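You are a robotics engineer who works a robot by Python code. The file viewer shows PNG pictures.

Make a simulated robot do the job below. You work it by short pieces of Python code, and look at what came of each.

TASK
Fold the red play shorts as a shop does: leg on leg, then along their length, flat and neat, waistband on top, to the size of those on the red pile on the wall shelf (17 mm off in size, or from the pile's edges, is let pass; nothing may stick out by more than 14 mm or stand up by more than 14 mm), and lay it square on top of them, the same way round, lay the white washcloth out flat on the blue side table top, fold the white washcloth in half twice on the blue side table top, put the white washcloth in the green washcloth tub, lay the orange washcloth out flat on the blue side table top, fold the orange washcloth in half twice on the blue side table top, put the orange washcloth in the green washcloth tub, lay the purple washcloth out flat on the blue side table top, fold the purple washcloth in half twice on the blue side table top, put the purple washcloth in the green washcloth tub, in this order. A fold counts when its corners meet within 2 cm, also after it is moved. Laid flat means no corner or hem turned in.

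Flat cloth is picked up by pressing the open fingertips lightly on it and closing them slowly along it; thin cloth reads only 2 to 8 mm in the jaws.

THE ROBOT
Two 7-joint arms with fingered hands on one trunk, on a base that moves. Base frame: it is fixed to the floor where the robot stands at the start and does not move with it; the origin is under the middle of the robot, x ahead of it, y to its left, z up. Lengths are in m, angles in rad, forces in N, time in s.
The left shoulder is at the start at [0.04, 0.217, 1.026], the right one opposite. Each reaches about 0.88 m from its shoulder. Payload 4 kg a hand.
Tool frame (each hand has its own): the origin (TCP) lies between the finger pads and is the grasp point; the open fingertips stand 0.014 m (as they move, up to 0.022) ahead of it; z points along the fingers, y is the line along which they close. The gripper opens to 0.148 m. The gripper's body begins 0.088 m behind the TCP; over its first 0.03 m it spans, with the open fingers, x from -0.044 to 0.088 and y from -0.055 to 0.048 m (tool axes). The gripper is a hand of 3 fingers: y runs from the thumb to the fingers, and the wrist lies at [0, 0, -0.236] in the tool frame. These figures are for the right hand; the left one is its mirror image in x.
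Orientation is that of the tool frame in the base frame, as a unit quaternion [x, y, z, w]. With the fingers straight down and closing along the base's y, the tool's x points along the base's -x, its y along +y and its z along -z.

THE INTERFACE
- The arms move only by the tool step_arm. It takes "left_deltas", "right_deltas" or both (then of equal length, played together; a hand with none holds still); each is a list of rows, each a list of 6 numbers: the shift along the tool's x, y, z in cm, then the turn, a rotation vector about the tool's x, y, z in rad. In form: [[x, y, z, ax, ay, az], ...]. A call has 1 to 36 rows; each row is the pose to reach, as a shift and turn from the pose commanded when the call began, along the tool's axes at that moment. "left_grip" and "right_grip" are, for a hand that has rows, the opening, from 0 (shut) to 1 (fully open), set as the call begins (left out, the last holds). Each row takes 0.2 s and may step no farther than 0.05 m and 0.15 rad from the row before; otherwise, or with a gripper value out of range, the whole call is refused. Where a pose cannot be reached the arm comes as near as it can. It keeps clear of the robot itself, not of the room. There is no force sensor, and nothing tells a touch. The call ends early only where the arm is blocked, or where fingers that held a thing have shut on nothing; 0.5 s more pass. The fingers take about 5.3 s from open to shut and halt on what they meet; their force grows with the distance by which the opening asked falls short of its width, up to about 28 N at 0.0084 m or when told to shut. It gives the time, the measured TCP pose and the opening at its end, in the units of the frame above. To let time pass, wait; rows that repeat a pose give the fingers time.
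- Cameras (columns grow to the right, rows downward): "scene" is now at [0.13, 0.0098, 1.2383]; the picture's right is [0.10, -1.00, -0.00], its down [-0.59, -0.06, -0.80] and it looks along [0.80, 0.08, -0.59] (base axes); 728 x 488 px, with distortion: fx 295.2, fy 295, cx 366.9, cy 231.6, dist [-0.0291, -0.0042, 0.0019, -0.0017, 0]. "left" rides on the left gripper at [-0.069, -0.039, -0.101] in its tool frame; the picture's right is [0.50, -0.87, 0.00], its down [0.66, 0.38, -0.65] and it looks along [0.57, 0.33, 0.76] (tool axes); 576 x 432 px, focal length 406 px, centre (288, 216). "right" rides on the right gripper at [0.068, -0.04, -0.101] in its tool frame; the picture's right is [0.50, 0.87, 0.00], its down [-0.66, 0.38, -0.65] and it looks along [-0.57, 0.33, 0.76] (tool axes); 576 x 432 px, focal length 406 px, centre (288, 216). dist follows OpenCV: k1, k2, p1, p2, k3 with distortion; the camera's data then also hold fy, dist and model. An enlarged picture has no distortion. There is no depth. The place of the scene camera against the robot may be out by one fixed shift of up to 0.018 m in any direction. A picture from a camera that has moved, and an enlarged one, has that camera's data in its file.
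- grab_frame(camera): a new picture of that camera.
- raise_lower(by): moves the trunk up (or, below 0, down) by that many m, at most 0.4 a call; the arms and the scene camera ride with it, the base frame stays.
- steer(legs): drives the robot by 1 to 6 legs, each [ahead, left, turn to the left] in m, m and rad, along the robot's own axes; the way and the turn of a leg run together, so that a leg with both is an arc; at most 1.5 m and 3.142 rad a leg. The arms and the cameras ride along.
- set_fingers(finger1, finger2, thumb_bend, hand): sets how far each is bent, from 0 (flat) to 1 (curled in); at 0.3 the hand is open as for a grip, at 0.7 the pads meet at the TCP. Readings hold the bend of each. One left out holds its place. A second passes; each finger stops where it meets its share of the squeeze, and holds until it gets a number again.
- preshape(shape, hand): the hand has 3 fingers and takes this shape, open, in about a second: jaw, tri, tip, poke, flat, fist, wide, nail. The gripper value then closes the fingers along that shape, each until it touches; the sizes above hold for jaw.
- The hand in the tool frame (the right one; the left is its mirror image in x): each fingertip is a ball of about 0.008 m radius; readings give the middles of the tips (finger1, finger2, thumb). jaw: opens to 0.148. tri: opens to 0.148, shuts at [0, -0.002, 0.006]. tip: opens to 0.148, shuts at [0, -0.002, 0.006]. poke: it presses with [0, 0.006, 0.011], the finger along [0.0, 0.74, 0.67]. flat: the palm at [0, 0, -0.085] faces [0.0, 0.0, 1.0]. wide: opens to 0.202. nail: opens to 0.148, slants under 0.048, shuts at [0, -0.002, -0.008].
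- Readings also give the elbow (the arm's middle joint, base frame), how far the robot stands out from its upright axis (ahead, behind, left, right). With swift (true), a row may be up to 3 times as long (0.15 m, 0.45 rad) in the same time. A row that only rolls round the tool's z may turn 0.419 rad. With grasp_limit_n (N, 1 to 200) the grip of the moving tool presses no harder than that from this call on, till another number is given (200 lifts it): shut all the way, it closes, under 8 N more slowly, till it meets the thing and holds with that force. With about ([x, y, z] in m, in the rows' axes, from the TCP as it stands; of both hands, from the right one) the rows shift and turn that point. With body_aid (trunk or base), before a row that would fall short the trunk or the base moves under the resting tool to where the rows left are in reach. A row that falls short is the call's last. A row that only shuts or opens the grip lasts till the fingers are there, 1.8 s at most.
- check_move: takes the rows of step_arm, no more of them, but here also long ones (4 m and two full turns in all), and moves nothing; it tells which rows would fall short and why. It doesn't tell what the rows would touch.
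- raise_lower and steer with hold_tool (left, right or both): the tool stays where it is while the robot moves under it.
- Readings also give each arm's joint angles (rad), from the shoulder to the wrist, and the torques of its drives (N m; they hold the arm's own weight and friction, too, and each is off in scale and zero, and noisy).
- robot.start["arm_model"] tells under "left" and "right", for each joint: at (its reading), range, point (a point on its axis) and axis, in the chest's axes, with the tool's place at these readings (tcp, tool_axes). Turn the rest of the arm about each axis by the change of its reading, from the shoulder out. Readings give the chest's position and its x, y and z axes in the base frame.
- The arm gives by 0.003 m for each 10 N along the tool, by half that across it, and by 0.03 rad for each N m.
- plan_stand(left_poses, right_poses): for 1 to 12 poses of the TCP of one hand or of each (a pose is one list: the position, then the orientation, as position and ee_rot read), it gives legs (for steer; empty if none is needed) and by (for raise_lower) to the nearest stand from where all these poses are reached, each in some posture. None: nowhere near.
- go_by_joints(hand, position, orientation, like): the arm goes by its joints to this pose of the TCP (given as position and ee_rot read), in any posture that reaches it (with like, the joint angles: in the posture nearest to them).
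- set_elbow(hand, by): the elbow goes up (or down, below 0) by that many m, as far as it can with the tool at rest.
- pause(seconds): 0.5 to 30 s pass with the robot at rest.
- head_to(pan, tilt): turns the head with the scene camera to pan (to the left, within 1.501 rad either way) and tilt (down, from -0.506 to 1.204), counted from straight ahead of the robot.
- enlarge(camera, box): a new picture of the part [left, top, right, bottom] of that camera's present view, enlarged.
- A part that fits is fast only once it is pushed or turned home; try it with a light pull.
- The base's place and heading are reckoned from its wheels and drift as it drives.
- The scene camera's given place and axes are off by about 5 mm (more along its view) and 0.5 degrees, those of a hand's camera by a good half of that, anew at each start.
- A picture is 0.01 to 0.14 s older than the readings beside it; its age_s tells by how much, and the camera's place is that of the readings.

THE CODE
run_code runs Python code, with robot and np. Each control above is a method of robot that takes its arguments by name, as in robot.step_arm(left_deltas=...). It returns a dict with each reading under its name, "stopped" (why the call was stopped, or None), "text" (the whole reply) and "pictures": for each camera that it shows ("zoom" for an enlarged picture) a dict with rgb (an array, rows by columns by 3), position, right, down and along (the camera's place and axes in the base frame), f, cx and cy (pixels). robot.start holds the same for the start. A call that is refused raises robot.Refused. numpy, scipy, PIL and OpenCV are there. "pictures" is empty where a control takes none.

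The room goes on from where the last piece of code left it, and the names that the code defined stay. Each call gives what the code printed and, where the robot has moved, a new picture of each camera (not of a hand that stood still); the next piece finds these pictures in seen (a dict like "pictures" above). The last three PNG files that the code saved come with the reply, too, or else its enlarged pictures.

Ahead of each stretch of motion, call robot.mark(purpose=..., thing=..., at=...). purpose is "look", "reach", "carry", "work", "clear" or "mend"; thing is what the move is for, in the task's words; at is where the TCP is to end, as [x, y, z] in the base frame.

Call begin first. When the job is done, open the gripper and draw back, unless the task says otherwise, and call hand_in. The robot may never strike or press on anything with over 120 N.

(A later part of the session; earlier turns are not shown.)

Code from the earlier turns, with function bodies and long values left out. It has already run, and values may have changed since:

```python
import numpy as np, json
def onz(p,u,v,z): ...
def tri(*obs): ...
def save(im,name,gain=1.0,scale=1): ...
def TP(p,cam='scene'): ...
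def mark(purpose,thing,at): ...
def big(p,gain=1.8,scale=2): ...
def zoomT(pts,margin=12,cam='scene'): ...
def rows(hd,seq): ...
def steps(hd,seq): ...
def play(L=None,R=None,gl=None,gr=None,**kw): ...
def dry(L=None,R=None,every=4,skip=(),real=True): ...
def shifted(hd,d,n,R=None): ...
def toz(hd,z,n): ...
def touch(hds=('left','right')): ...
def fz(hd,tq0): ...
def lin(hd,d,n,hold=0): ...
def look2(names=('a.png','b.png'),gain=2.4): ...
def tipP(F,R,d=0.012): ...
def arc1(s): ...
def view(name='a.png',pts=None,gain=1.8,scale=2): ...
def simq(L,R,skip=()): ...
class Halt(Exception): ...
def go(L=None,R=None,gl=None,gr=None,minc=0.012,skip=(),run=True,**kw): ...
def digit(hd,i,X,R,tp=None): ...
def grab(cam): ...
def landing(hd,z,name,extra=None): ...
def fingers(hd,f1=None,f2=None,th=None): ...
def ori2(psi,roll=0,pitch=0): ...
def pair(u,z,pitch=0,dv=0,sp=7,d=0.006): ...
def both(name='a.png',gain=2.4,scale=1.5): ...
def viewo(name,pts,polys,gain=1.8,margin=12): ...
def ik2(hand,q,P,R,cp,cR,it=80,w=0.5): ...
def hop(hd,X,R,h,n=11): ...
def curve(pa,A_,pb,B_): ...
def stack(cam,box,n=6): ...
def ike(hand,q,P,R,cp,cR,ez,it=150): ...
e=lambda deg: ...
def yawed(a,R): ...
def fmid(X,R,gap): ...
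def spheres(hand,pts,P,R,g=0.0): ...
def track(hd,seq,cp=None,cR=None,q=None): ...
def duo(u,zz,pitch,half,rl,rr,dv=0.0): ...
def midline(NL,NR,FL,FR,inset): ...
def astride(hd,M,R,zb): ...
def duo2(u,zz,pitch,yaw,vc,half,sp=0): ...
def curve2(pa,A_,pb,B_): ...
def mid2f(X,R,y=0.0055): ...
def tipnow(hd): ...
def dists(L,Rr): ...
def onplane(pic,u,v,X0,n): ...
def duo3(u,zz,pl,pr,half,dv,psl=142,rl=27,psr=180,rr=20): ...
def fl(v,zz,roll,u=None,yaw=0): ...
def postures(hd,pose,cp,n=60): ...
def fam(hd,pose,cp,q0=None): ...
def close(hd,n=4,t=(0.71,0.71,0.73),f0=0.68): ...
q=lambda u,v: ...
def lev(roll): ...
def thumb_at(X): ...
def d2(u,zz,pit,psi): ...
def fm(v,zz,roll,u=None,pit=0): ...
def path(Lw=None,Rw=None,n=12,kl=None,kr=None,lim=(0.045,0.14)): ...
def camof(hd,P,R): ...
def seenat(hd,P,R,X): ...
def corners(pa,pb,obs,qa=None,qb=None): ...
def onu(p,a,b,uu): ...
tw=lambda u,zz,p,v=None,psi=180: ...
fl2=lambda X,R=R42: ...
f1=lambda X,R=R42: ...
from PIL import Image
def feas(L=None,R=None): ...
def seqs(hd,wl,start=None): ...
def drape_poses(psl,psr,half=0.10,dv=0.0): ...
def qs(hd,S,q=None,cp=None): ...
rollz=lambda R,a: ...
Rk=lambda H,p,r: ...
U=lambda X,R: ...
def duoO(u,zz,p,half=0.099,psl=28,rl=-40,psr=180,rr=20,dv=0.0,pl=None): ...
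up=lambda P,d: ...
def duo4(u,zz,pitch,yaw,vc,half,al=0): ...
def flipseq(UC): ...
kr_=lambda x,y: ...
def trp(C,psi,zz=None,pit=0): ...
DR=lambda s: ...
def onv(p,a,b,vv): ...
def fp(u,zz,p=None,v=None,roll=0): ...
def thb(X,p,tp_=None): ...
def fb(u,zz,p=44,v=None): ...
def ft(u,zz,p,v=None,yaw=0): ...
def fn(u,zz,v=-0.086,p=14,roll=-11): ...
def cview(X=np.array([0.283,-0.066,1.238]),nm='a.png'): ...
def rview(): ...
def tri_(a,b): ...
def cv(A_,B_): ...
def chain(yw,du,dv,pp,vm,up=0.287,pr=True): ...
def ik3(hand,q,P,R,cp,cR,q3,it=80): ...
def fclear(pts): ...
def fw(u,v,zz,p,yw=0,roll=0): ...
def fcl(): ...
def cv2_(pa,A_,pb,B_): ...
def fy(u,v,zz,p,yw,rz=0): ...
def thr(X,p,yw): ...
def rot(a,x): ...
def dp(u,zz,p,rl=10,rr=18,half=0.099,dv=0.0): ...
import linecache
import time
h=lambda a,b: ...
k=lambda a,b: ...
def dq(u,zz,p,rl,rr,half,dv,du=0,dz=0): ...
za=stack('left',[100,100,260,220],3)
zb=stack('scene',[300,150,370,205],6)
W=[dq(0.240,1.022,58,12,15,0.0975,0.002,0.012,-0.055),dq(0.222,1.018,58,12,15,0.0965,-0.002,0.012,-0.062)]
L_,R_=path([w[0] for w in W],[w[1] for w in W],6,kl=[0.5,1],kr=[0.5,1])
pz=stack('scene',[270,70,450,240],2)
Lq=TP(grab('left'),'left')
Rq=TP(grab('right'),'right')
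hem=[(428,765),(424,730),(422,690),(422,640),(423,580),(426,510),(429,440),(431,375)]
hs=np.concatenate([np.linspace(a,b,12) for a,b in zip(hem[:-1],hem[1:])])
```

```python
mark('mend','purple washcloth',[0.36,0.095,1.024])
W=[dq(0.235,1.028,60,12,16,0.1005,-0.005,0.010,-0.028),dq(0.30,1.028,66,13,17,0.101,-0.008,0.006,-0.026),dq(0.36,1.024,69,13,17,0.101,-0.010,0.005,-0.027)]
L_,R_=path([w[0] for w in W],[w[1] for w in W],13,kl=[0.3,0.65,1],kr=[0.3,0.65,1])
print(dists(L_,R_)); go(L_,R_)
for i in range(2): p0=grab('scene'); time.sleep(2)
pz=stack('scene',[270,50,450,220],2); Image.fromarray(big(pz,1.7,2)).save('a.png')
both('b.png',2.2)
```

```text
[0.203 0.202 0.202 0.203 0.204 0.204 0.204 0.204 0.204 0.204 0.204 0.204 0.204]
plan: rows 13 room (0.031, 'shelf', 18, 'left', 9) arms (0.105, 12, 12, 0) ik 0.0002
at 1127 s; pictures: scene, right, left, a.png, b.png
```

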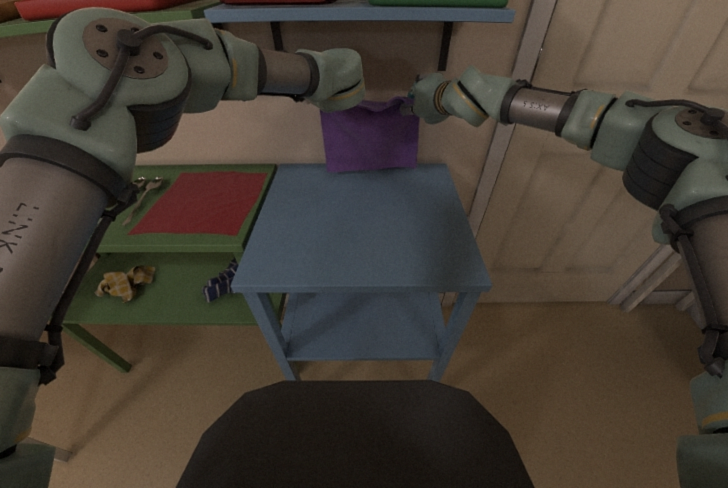

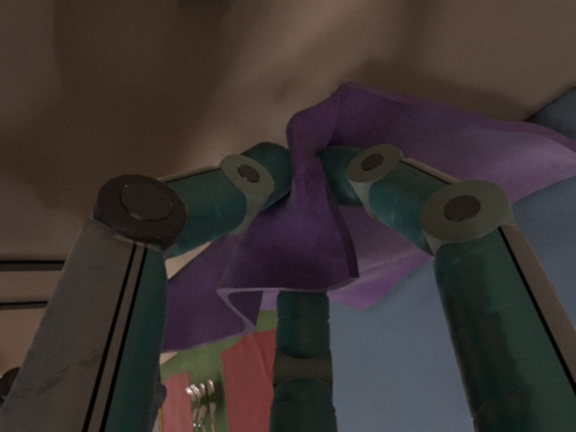

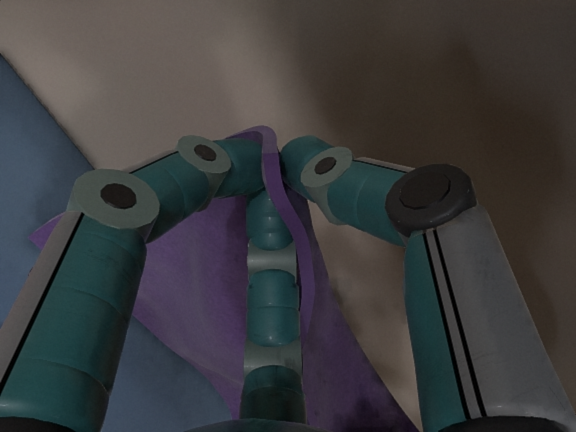

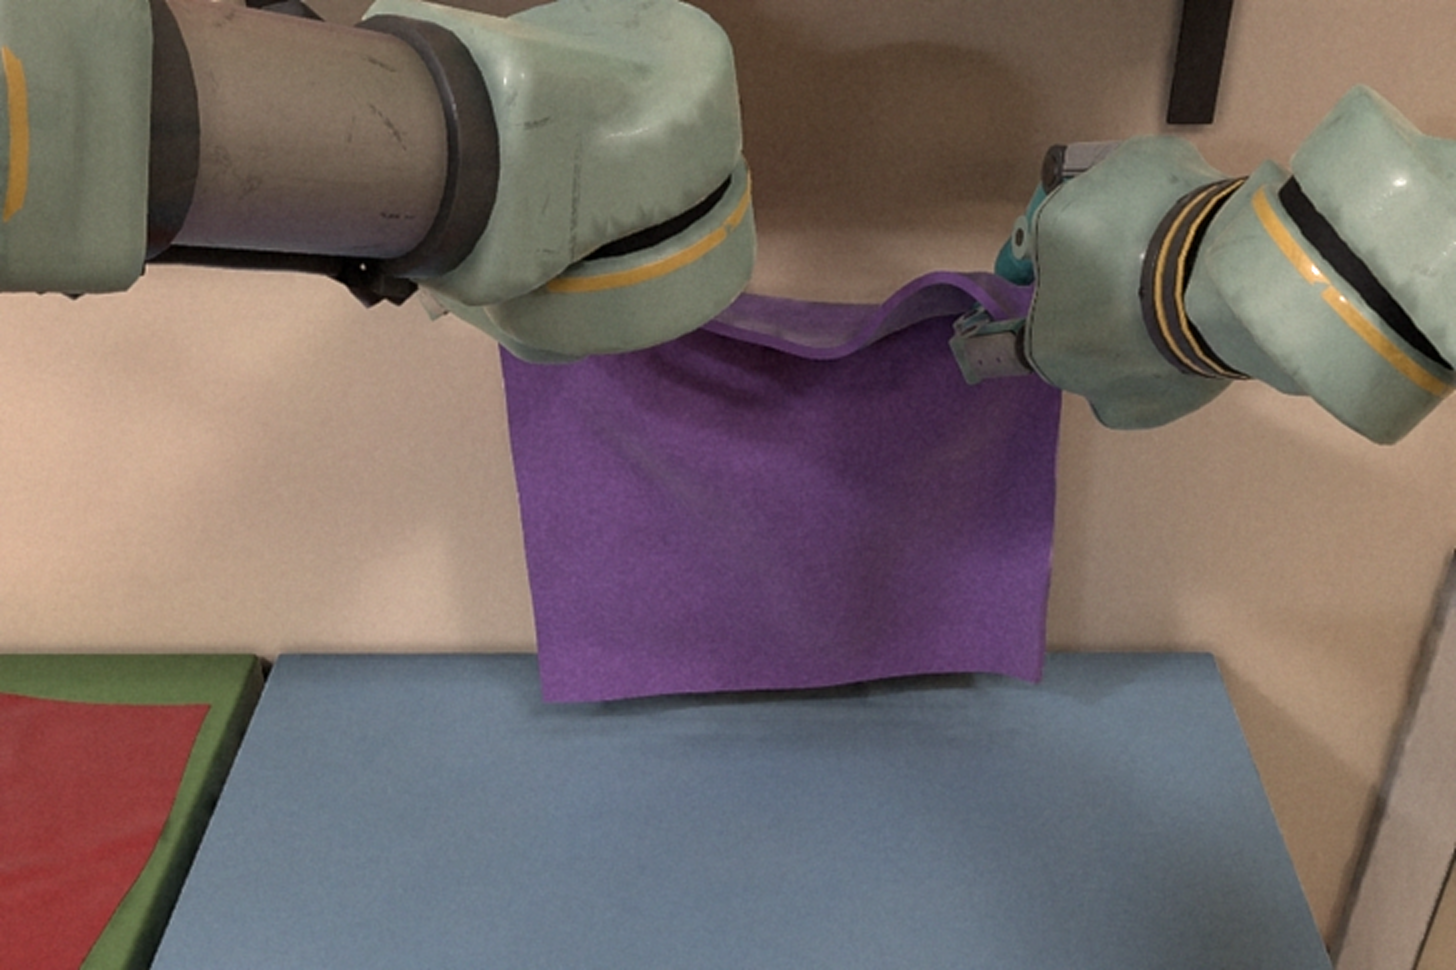

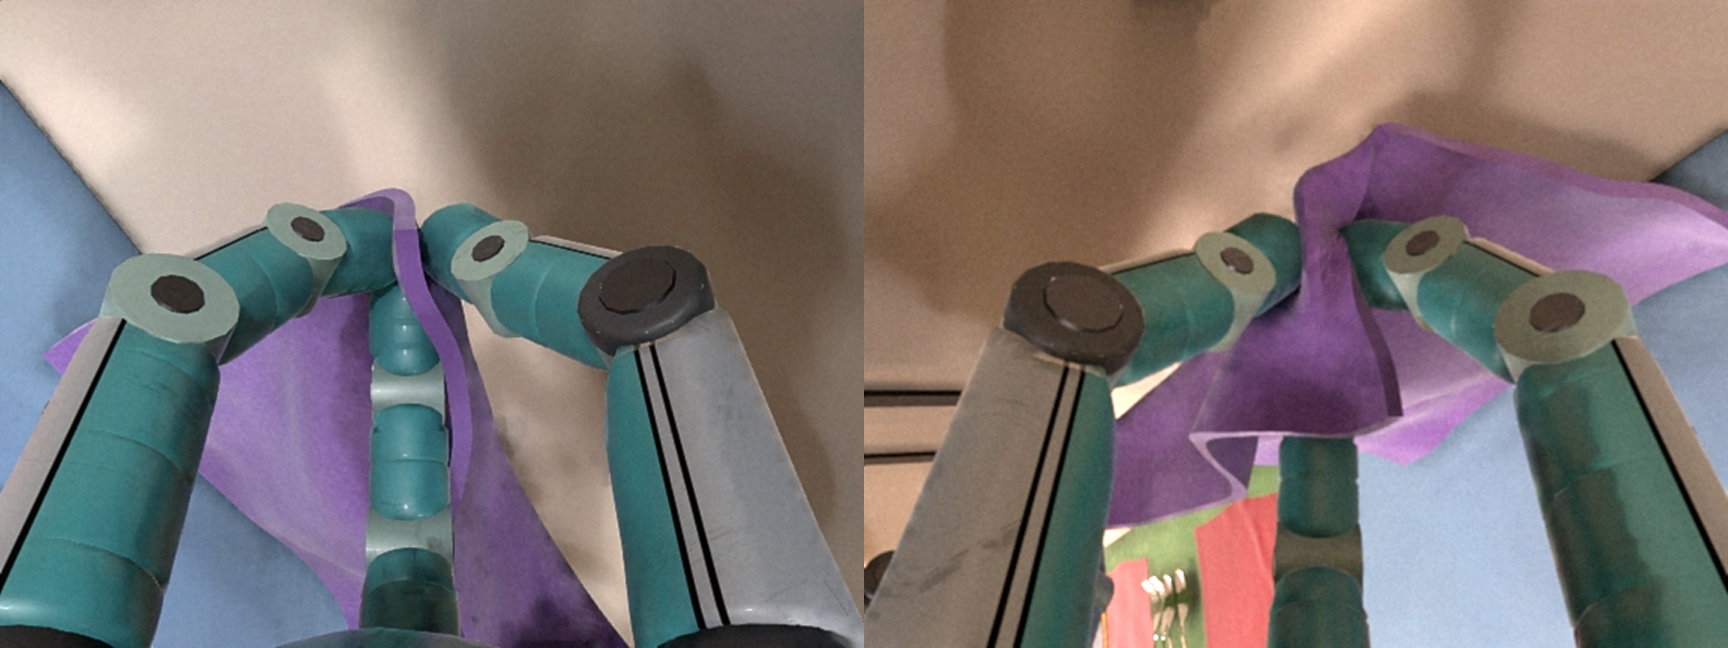

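```python
Lq=TP(grab('left'),'left'); Rq=TP(grab('right'),'right')
print(tri((pz,*h(544,702)),(Lq,*k(44,357)),(Rq,*k(1406-864,465))))
print(tri((Lq,*k(44,357)),(Rq,*k(1406-864,465))))
print(tri((pz,*h(1040,684)),(Rq,*k(1745-864,248))))
print(tipnow('left'),tipnow('right'))
```

```text
(array([0.3681, 0.101 , 0.8007]), [0.0007, 0.0029, 0.0023])
(array([0.3681, 0.1006, 0.8018]), [0.0025, 0.0025])
(array([ 0.3837, -0.1368,  0.808 ]), [0.012, 0.012])
[0.36  0.091 1.024] [ 0.365 -0.111  0.997]
at 1127 s; pictures: none, as the robot has not moved
```

```python
mark('work','purple washcloth',[0.075,-0.11,0.80])
T_=[(0.320,1.008,0.330,0.969,63),(0.275,0.993,0.286,0.953,57),(0.234,0.969,0.246,0.931,51),(0.204,0.943,0.217,0.908,46),(0.192,0.930,0.205,0.897,44)]
W=[dq(ul,zl,p,12,16,0.100,-0.009,ur-ul,zr-zl) for ul,zl,ur,zr,p in T_]
L_=[w[0] for w in W]; R_=[w[1] for w in W]
print(dists(L_,R_),steps('left',L_),steps('right',R_)); go(L_,R_)
pz=stack('scene',[270,90,450,260],2); Image.fromarray(big(pz,1.7,2)).save('a.png')
both('b.png',2.2)
```

```text
[0.204 0.204 0.204 0.203 0.203] (np.float64(0.047), 0.106) (np.float64(0.0464), 0.106)
plan: rows 5 room (0.042, 'shelf', 18, 'left', 0) arms (0.11, 12, 12, 3) ik 0.0001
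at 1129 s; pictures: scene, right, left, a.png, b.png
```

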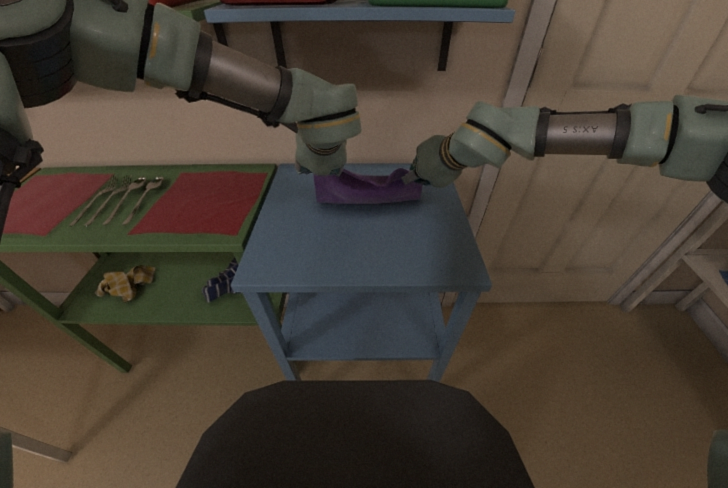

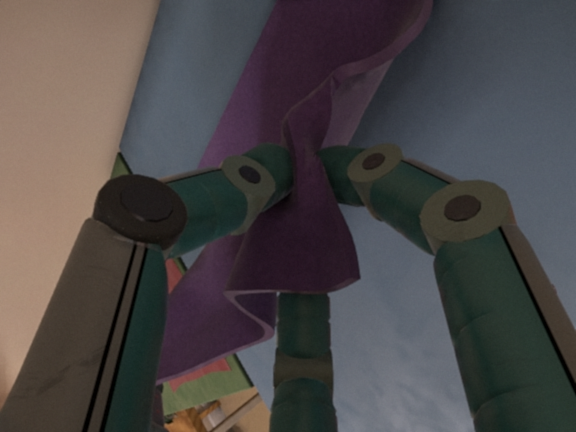

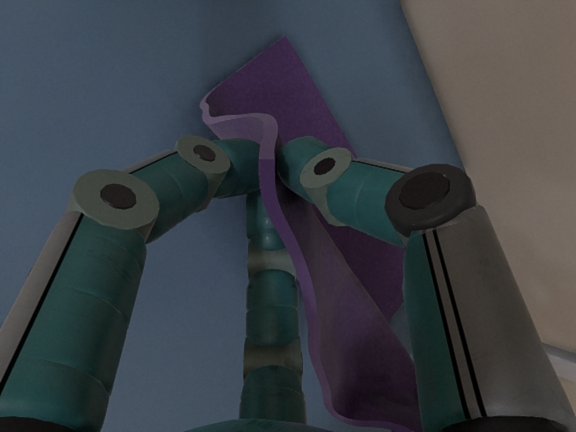

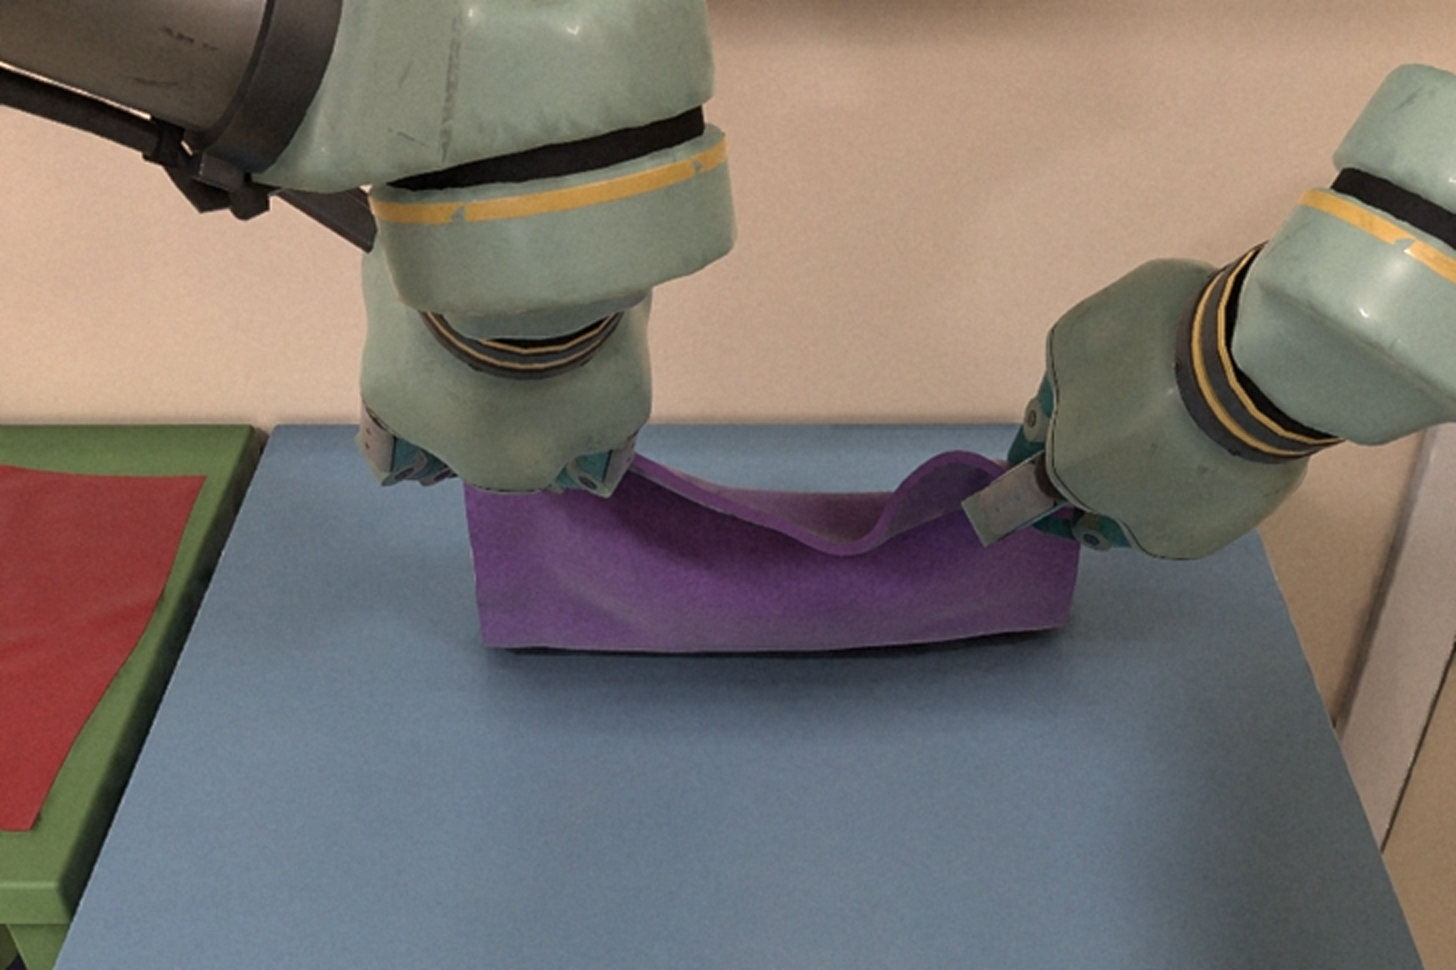

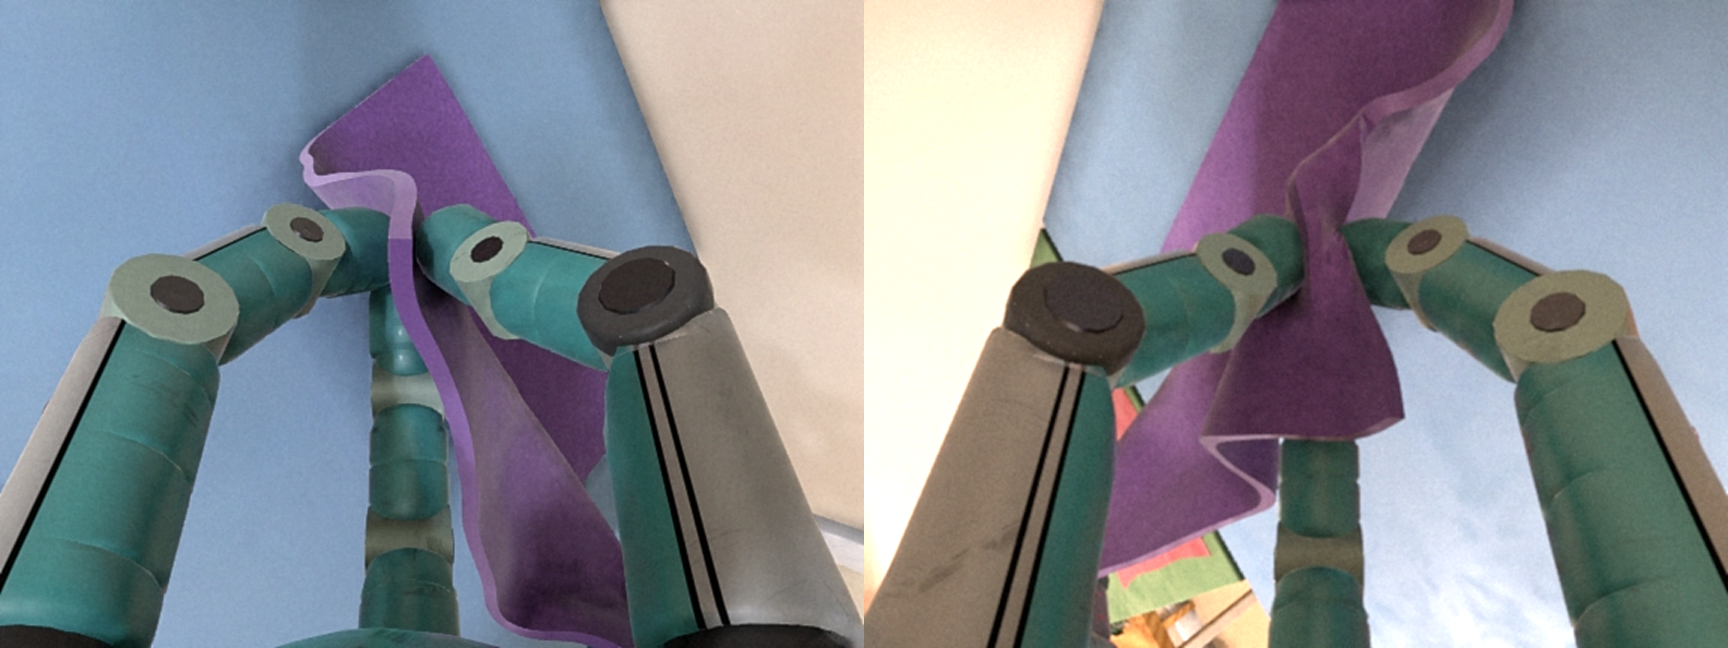

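```python
Lq=TP(grab('left'),'left'); Rq=TP(grab('right'),'right')
print('FL',onz(Lq,*k(428,55),0.785),onz(Lq,*k(530,232),0.785),onz(Lq,*k(590,478),0.785),onz(Lq,*k(320,135),0.785))
print('far',[np.round(onz(Rq,*k(a-864,b),0.785),4) for a,b in ((1272,0),(1165,245),(1510,10))])
print('bend',[np.round(onz(pz,*h(*p_),0.79),3) for p_ in ((487,646),(780,650),(1068,626))])
print(tipnow('left'),tipnow('right'))
```

```text
FL [0.325  0.1194 0.785 ] [0.3315 0.0131 0.785 ] [ 0.2875 -0.1425  0.785 ] [0.2545 0.1164 0.785 ]
far [array([ 0.3392, -0.0642,  0.785 ]), array([0.3232, 0.1049, 0.785 ]), array([ 0.2551, -0.1351,  0.785 ])]
bend [array([0.243, 0.115, 0.79 ]), array([ 0.24 , -0.015,  0.79 ]), array([ 0.257, -0.145,  0.79 ])]
[0.192 0.091 0.93 ] [ 0.205 -0.109  0.897]
at 1129 s; pictures: none, as the robot has not moved
```

```python
W=[dq(0.165,0.895,37,9,14,0.102,-0.007,0.014,-0.024),dq(0.130,0.846,29,4,12,0.103,-0.006,0.018,-0.012),dq(0.097,0.801,22,0,10,0.1035,-0.005,0.022,0.0)]
L_,R_=path([w[0] for w in W],[w[1] for w in W],10,kl=[0.3,0.65,1],kr=[0.3,0.65,1])
print(dists(L_,R_)); go(L_,R_,skip=('top',))
touch()
pv=view('a.png')
both('b.png',2.2)
```

```text
[0.203 0.204 0.206 0.206 0.207 0.207 0.207 0.208 0.208 0.208]
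plan: rows 10 room (0.11, 'legR', 15, 'right', 9) arms (0.111, 12, 12, 0) ik 0.0002
  left zc 0.8066 err [ 0.8  0.3 -0.4] rot [0.003 0.001 0.004] tips z [0.7976 0.7968 0.804 ] gap 0.0031 tq [17.47, -1.12, 5.87, -2.45, -0.3]
  right zc 0.8065 err [ 1.1  0.4 -0.5] rot [ 0.003 -0.001 -0.002] tips z [0.7948 0.798  0.8033] gap 0.0035 tq [21.48, -0.32, 8.84, -2.3, -0.16]
at 1132 s; pictures: scene, right, left, a.png, b.png
```

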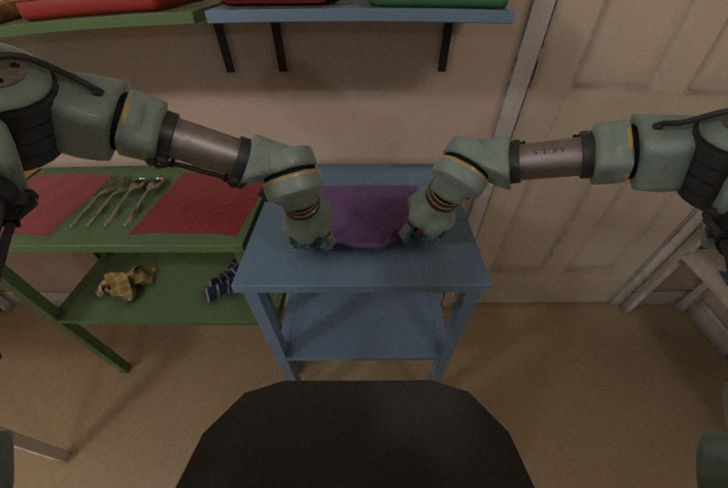

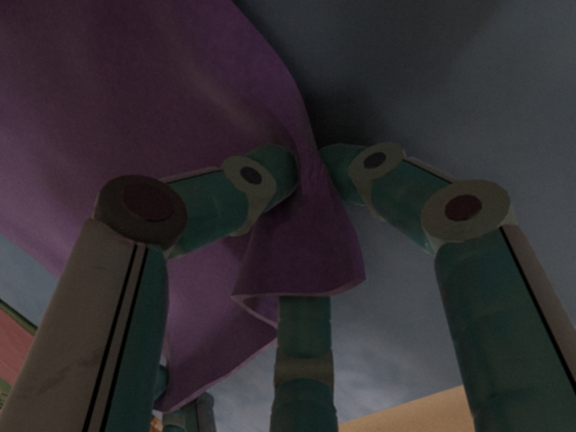

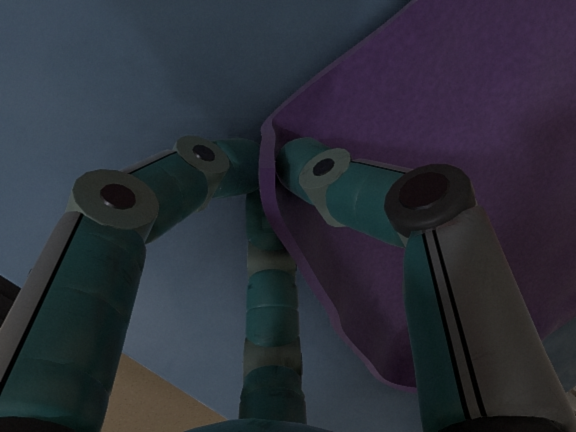

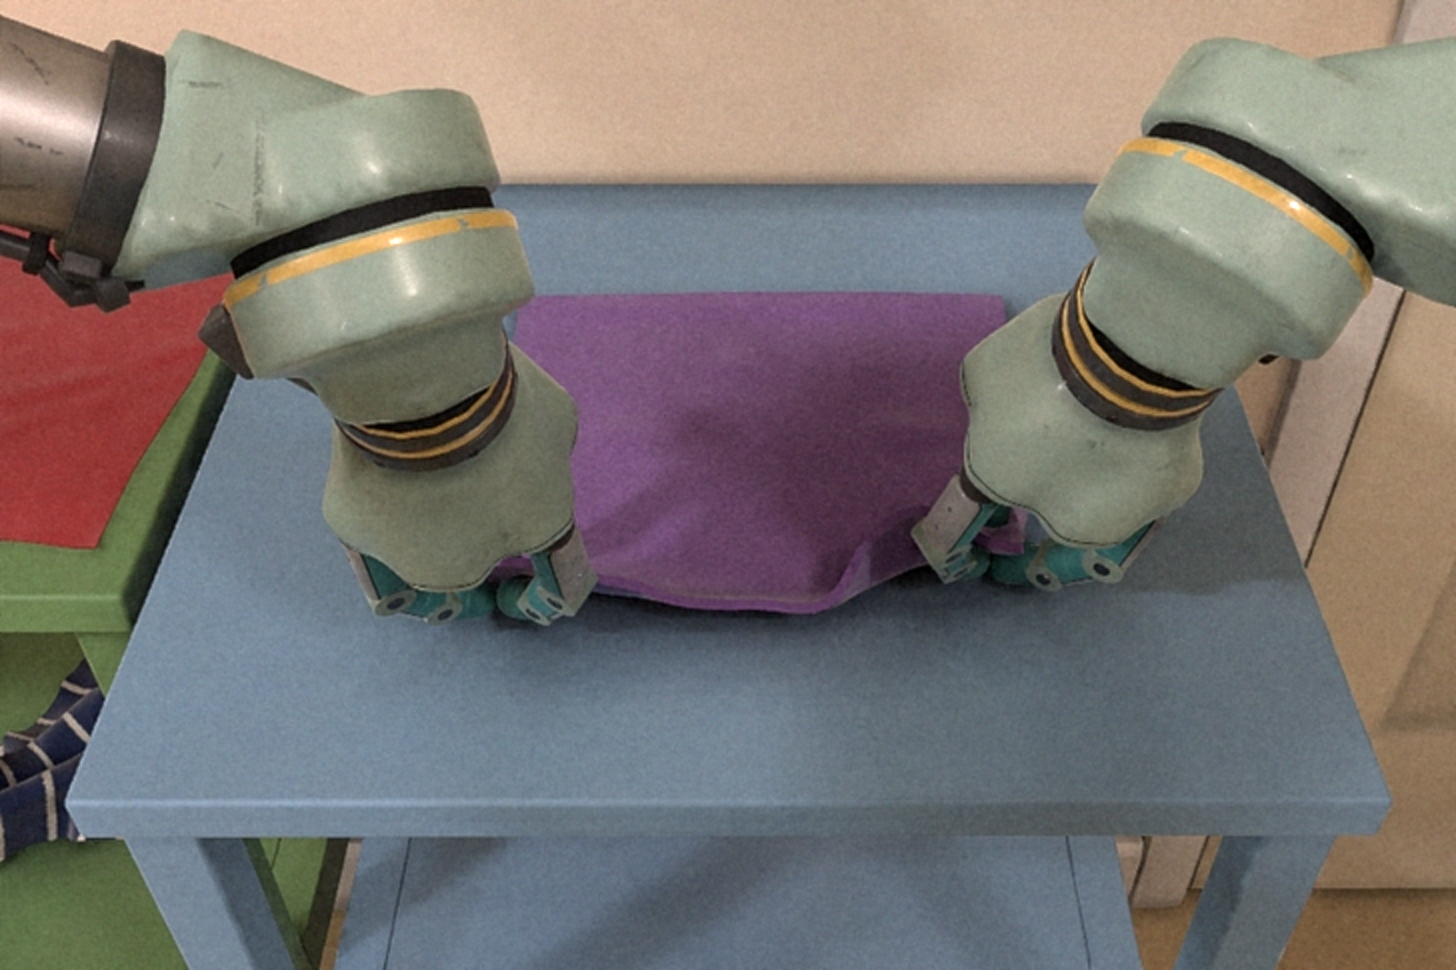

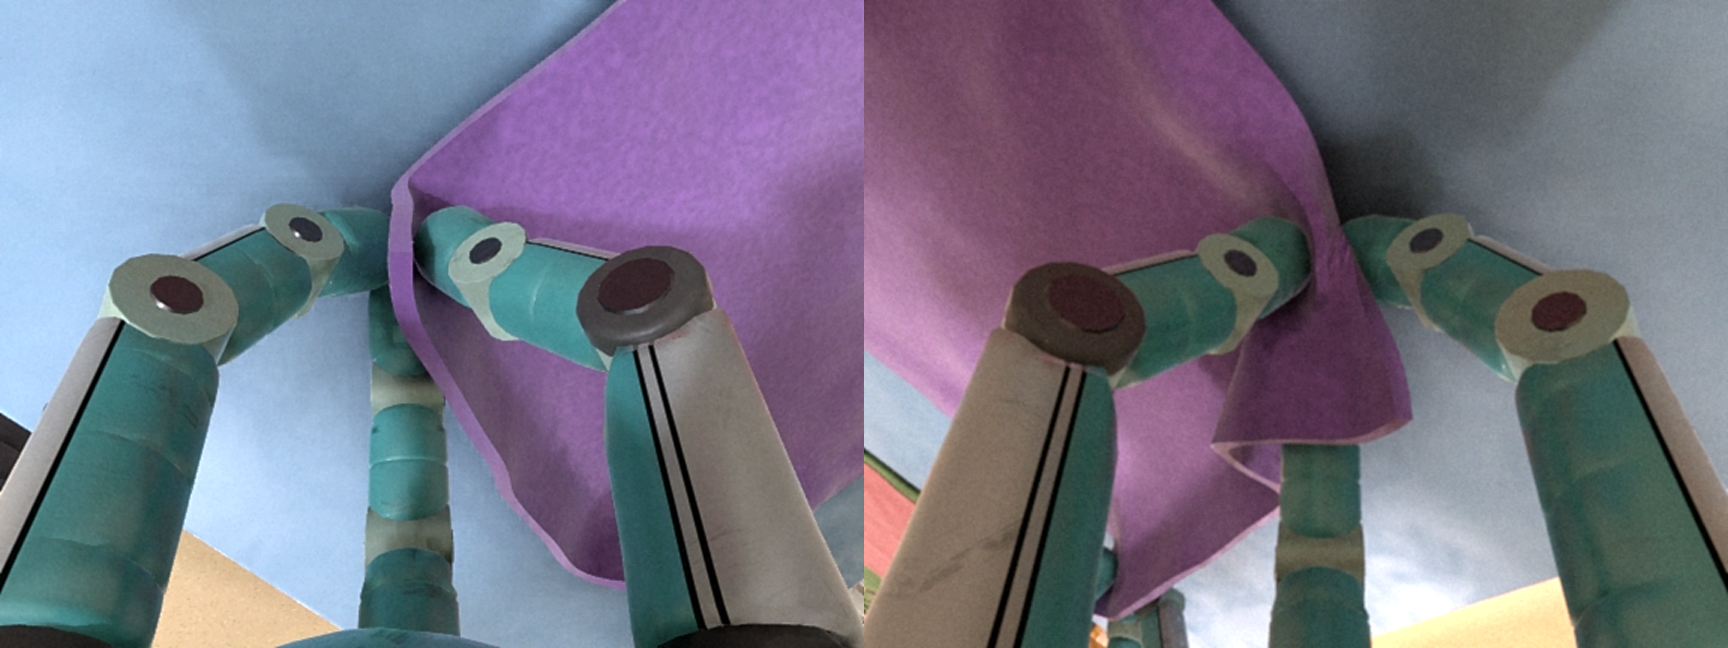

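```python
mark('clear','purple washcloth',[0.04,-0.128,0.85])
W=[dq(0.084,0.7995,15,-2,9,0.105,-0.005,0.019,0.001),dq(0.062,0.7975,6,-3,7,0.109,-0.006,0.010,0.001),dq(0.040,0.798,3,-4,6,0.115,-0.007,0.0,0.0),dq(0.034,0.842,6,-8,9,0.125,-0.007,0.0,0.0)]
L_,R_=path([w[0] for w in W],[w[1] for w in W],13,kl=[0.27,0.52,0.74,1],kr=[0.27,0.52,0.74,1])
go(L_,R_,gl=0.035,gr=0.035,skip=('top',))
touch()
pv=view('a.png')
both('b.png',2.2)
```

```text
plan: rows 13 room (0.11, 'legR', 15, 'right', 0) arms (0.129, 15, 15, 0) ik 0.0002
  left zc 0.8479 err [ 1.2  0.  -0.7] rot [-0.002 -0.     0.   ] tips z [0.8374 0.8429 0.8436] gap 0.0359 tq [17.4, -1.42, 6.29, -2.07, -0.12]
  right zc 0.8479 err [ 1.   0.4 -0.6] rot [ 0.001  0.001 -0.004] tips z [0.8366 0.8434 0.8444] gap 0.0363 tq [21.07, -0.79, 9.03, -3.2, 0.22]
at 1135 s; pictures: scene, right, left, a.png, b.png
```

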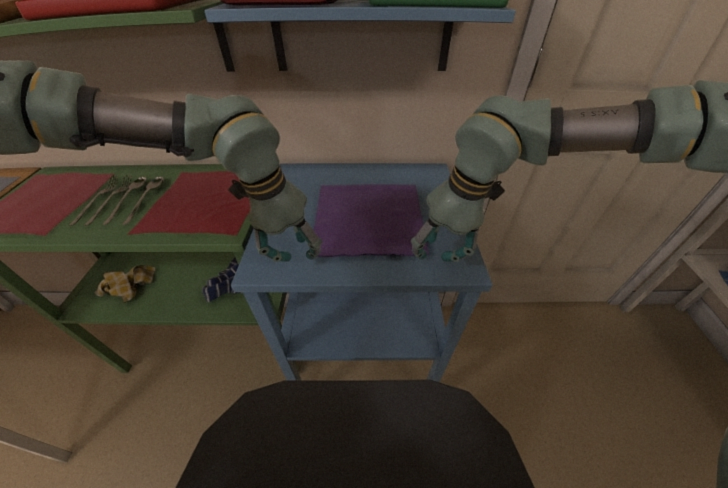

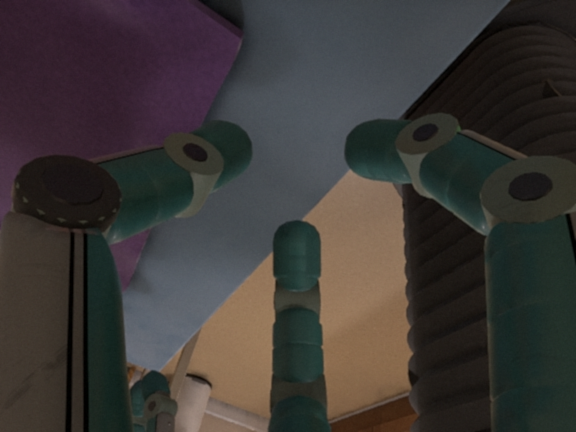

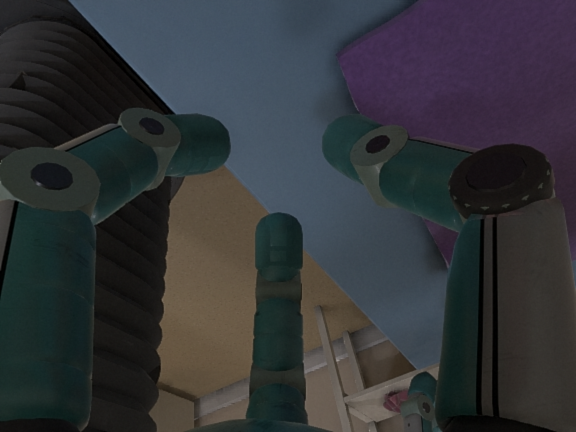

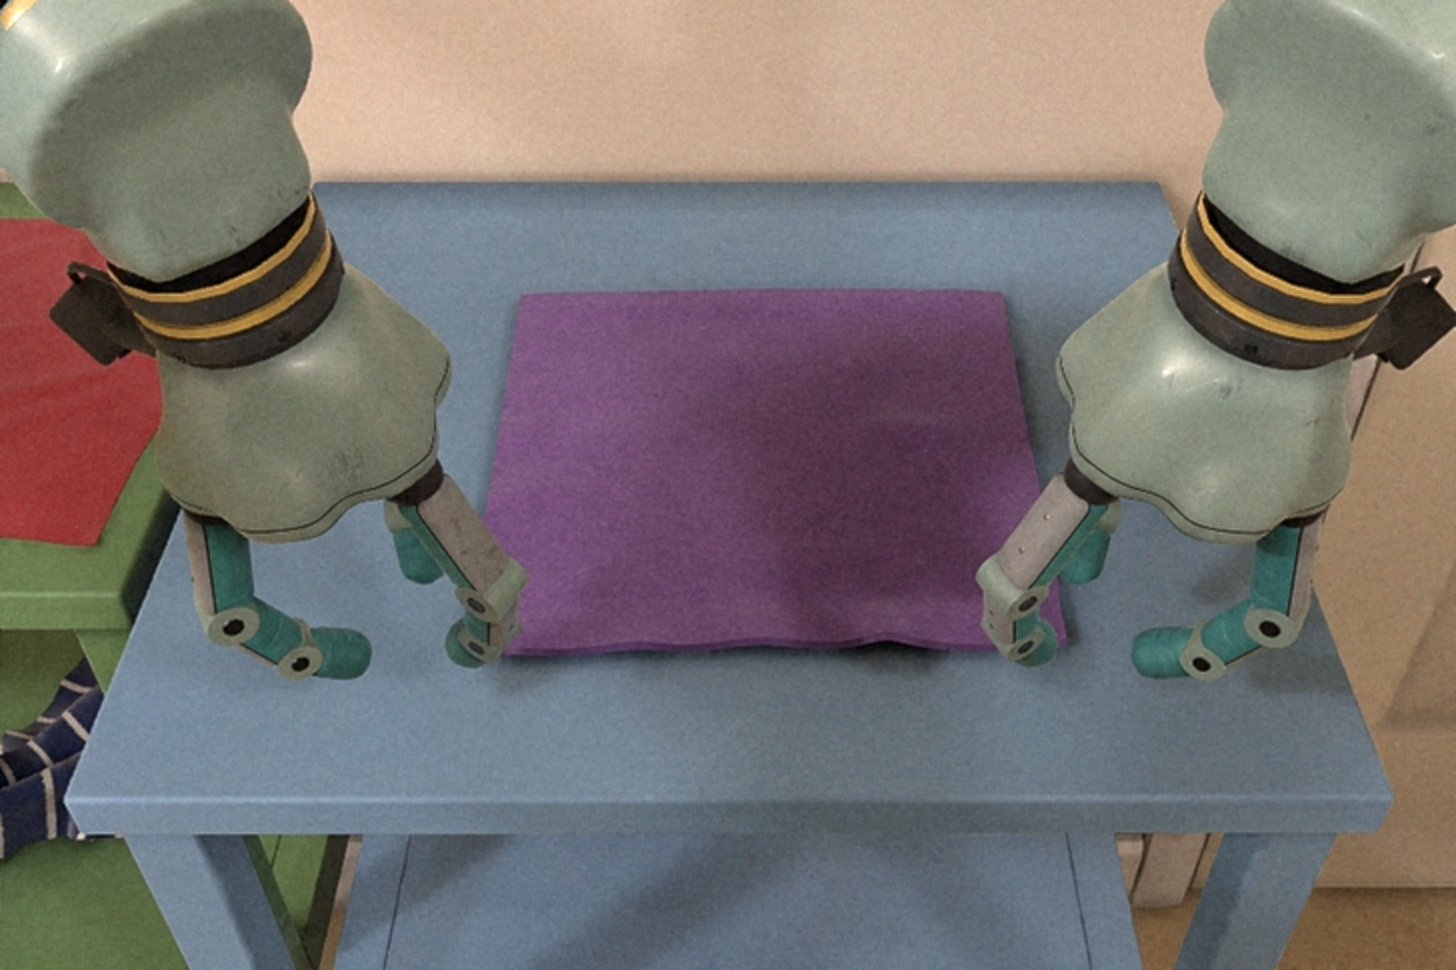

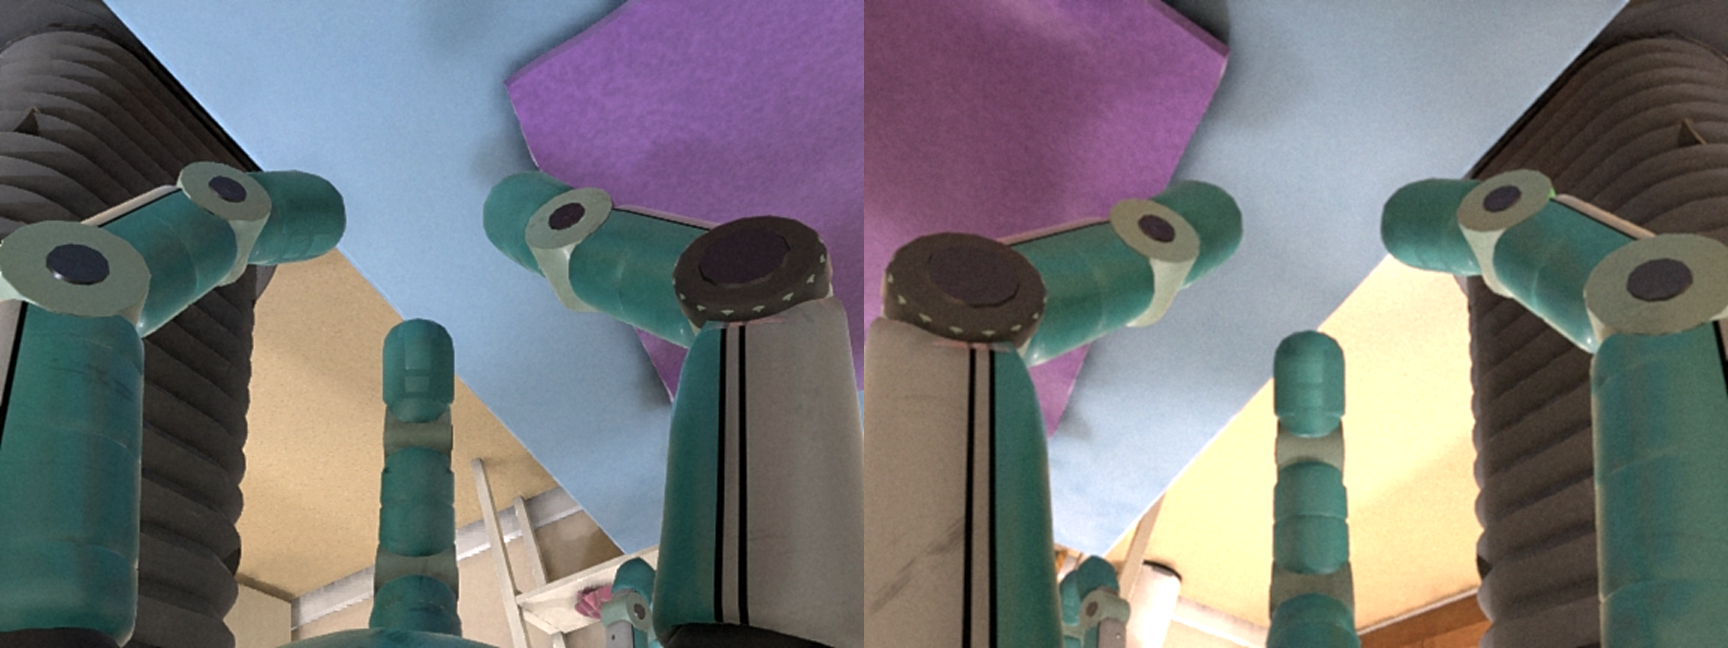

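```python
Lq=TP(grab('left'),'left'); Rq=TP(grab('right'),'right')
pv=view('a.png',[[0.04,0.16,0.78],[0.35,0.16,0.78],[0.35,-0.17,0.78],[0.04,-0.17,0.78]])
print('NL',tri((Lq,*k(509,86)),(Rq,*k(1052-864,437))), onz(Lq,*k(509,86),0.785))
print('NR',tri((Rq,*k(1225-864,57)),(Lq,*k(672,403))), onz(Rq,*k(1225-864,57),0.785))
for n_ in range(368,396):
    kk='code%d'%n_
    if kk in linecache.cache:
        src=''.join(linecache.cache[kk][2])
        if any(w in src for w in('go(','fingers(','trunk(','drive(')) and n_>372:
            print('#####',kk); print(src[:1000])
```

```text
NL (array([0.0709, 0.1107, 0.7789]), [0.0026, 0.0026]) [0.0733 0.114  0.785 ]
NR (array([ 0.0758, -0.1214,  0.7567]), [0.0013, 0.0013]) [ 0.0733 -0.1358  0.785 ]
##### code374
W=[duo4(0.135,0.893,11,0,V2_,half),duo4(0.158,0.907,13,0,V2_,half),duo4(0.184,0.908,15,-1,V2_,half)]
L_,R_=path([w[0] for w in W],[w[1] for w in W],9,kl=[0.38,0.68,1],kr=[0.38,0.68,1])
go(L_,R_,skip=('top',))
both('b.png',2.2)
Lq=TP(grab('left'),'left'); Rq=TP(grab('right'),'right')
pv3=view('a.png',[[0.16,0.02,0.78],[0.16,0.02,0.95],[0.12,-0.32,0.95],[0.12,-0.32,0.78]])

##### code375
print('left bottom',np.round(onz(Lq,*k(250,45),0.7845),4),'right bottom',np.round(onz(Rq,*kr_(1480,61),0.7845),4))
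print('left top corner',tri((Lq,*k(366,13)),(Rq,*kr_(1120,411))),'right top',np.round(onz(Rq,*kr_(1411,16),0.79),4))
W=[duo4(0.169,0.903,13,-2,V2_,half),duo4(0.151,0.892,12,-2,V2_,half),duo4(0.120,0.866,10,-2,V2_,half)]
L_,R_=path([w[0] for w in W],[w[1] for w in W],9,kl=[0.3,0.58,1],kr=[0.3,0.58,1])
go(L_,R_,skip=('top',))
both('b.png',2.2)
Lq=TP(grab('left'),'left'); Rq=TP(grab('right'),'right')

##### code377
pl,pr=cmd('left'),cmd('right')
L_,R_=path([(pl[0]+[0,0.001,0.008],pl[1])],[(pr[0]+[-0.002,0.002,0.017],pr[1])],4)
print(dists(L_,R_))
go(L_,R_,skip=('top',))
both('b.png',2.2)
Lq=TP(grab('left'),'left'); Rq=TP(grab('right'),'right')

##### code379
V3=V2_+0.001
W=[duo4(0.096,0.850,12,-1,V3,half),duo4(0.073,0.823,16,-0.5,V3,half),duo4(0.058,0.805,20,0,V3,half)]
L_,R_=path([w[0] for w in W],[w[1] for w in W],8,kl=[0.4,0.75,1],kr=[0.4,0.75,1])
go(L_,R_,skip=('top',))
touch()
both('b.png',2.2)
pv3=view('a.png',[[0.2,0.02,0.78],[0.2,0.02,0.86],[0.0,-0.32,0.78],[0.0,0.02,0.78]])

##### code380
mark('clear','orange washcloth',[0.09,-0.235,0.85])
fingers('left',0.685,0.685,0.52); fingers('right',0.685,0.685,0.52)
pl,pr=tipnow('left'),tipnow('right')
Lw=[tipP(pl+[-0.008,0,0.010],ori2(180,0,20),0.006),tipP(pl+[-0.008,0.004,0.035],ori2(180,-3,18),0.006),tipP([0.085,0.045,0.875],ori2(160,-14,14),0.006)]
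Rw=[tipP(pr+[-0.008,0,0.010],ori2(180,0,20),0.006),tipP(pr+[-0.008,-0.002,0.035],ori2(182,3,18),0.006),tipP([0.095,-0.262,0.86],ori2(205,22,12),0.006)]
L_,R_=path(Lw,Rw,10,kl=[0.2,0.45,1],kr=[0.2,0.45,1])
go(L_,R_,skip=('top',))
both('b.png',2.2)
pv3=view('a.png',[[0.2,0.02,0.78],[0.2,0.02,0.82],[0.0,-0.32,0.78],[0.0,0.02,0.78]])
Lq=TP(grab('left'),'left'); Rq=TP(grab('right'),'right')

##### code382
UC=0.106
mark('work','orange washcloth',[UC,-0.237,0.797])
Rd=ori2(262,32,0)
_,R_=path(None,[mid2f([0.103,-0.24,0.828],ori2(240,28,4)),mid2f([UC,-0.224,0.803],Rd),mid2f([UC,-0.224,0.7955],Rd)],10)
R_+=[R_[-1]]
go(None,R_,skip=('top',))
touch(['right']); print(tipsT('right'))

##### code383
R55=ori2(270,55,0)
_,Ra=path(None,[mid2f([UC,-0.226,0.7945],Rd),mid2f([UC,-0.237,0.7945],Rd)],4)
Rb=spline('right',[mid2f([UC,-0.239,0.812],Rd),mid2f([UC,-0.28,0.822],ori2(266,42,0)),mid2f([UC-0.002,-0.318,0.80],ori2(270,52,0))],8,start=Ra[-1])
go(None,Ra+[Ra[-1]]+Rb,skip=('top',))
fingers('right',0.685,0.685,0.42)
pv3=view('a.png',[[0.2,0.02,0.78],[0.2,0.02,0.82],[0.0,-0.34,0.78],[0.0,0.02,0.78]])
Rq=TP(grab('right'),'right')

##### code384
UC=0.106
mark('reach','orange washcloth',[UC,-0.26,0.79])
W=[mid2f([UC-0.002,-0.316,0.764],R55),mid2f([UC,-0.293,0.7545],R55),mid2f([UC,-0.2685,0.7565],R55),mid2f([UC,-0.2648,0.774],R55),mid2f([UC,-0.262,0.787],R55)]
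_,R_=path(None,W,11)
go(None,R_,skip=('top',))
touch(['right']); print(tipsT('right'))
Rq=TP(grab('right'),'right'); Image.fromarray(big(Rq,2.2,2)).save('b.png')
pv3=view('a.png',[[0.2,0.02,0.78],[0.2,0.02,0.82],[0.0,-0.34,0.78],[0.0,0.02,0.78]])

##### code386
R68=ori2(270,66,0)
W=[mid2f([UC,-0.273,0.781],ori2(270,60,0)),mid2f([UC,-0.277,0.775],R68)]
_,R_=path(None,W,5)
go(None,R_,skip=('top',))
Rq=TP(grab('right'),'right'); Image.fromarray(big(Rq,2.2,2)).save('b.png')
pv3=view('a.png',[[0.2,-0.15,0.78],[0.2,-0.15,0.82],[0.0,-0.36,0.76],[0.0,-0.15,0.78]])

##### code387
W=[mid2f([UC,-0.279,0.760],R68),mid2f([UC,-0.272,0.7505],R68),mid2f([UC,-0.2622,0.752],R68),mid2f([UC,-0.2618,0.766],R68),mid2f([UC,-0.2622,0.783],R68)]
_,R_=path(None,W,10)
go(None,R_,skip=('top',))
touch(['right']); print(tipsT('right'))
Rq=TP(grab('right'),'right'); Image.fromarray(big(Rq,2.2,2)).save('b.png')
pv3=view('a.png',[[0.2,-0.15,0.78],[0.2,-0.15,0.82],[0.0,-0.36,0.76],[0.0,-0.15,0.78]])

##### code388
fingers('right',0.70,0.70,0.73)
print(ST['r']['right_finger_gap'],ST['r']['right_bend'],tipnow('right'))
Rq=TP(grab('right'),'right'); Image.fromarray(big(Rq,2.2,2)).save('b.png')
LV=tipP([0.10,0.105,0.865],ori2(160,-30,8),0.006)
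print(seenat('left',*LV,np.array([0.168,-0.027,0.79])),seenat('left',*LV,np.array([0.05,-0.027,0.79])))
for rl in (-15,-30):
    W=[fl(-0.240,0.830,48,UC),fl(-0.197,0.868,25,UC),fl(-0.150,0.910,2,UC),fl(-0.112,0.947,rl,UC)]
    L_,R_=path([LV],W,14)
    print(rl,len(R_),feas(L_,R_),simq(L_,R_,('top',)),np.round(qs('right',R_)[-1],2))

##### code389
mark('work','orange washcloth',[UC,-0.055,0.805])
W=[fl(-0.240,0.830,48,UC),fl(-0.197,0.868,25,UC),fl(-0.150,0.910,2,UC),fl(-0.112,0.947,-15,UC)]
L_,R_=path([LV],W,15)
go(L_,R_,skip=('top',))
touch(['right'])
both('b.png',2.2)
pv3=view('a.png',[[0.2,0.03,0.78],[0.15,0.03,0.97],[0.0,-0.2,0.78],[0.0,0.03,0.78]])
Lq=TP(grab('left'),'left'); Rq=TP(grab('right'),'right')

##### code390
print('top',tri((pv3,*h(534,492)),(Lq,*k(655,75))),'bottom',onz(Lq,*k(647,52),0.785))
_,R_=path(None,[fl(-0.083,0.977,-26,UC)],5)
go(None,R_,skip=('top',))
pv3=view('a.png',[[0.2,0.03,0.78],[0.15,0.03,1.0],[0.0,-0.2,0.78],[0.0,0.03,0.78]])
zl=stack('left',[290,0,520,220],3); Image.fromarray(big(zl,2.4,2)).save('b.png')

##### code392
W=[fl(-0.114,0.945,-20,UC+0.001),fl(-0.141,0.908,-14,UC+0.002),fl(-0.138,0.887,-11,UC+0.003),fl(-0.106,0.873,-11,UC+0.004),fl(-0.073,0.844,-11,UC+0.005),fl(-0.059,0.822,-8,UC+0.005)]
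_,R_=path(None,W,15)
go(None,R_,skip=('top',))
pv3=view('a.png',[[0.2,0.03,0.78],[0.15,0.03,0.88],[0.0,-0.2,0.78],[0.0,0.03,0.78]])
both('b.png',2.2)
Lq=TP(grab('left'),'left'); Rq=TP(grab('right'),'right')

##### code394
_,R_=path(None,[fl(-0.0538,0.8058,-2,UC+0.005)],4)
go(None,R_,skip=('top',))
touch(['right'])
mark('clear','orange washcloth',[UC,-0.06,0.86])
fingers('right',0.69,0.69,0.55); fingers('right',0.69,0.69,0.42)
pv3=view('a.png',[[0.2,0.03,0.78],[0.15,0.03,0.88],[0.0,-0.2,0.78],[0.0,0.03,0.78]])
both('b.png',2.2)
at 1135 s; pictures: a.png
```

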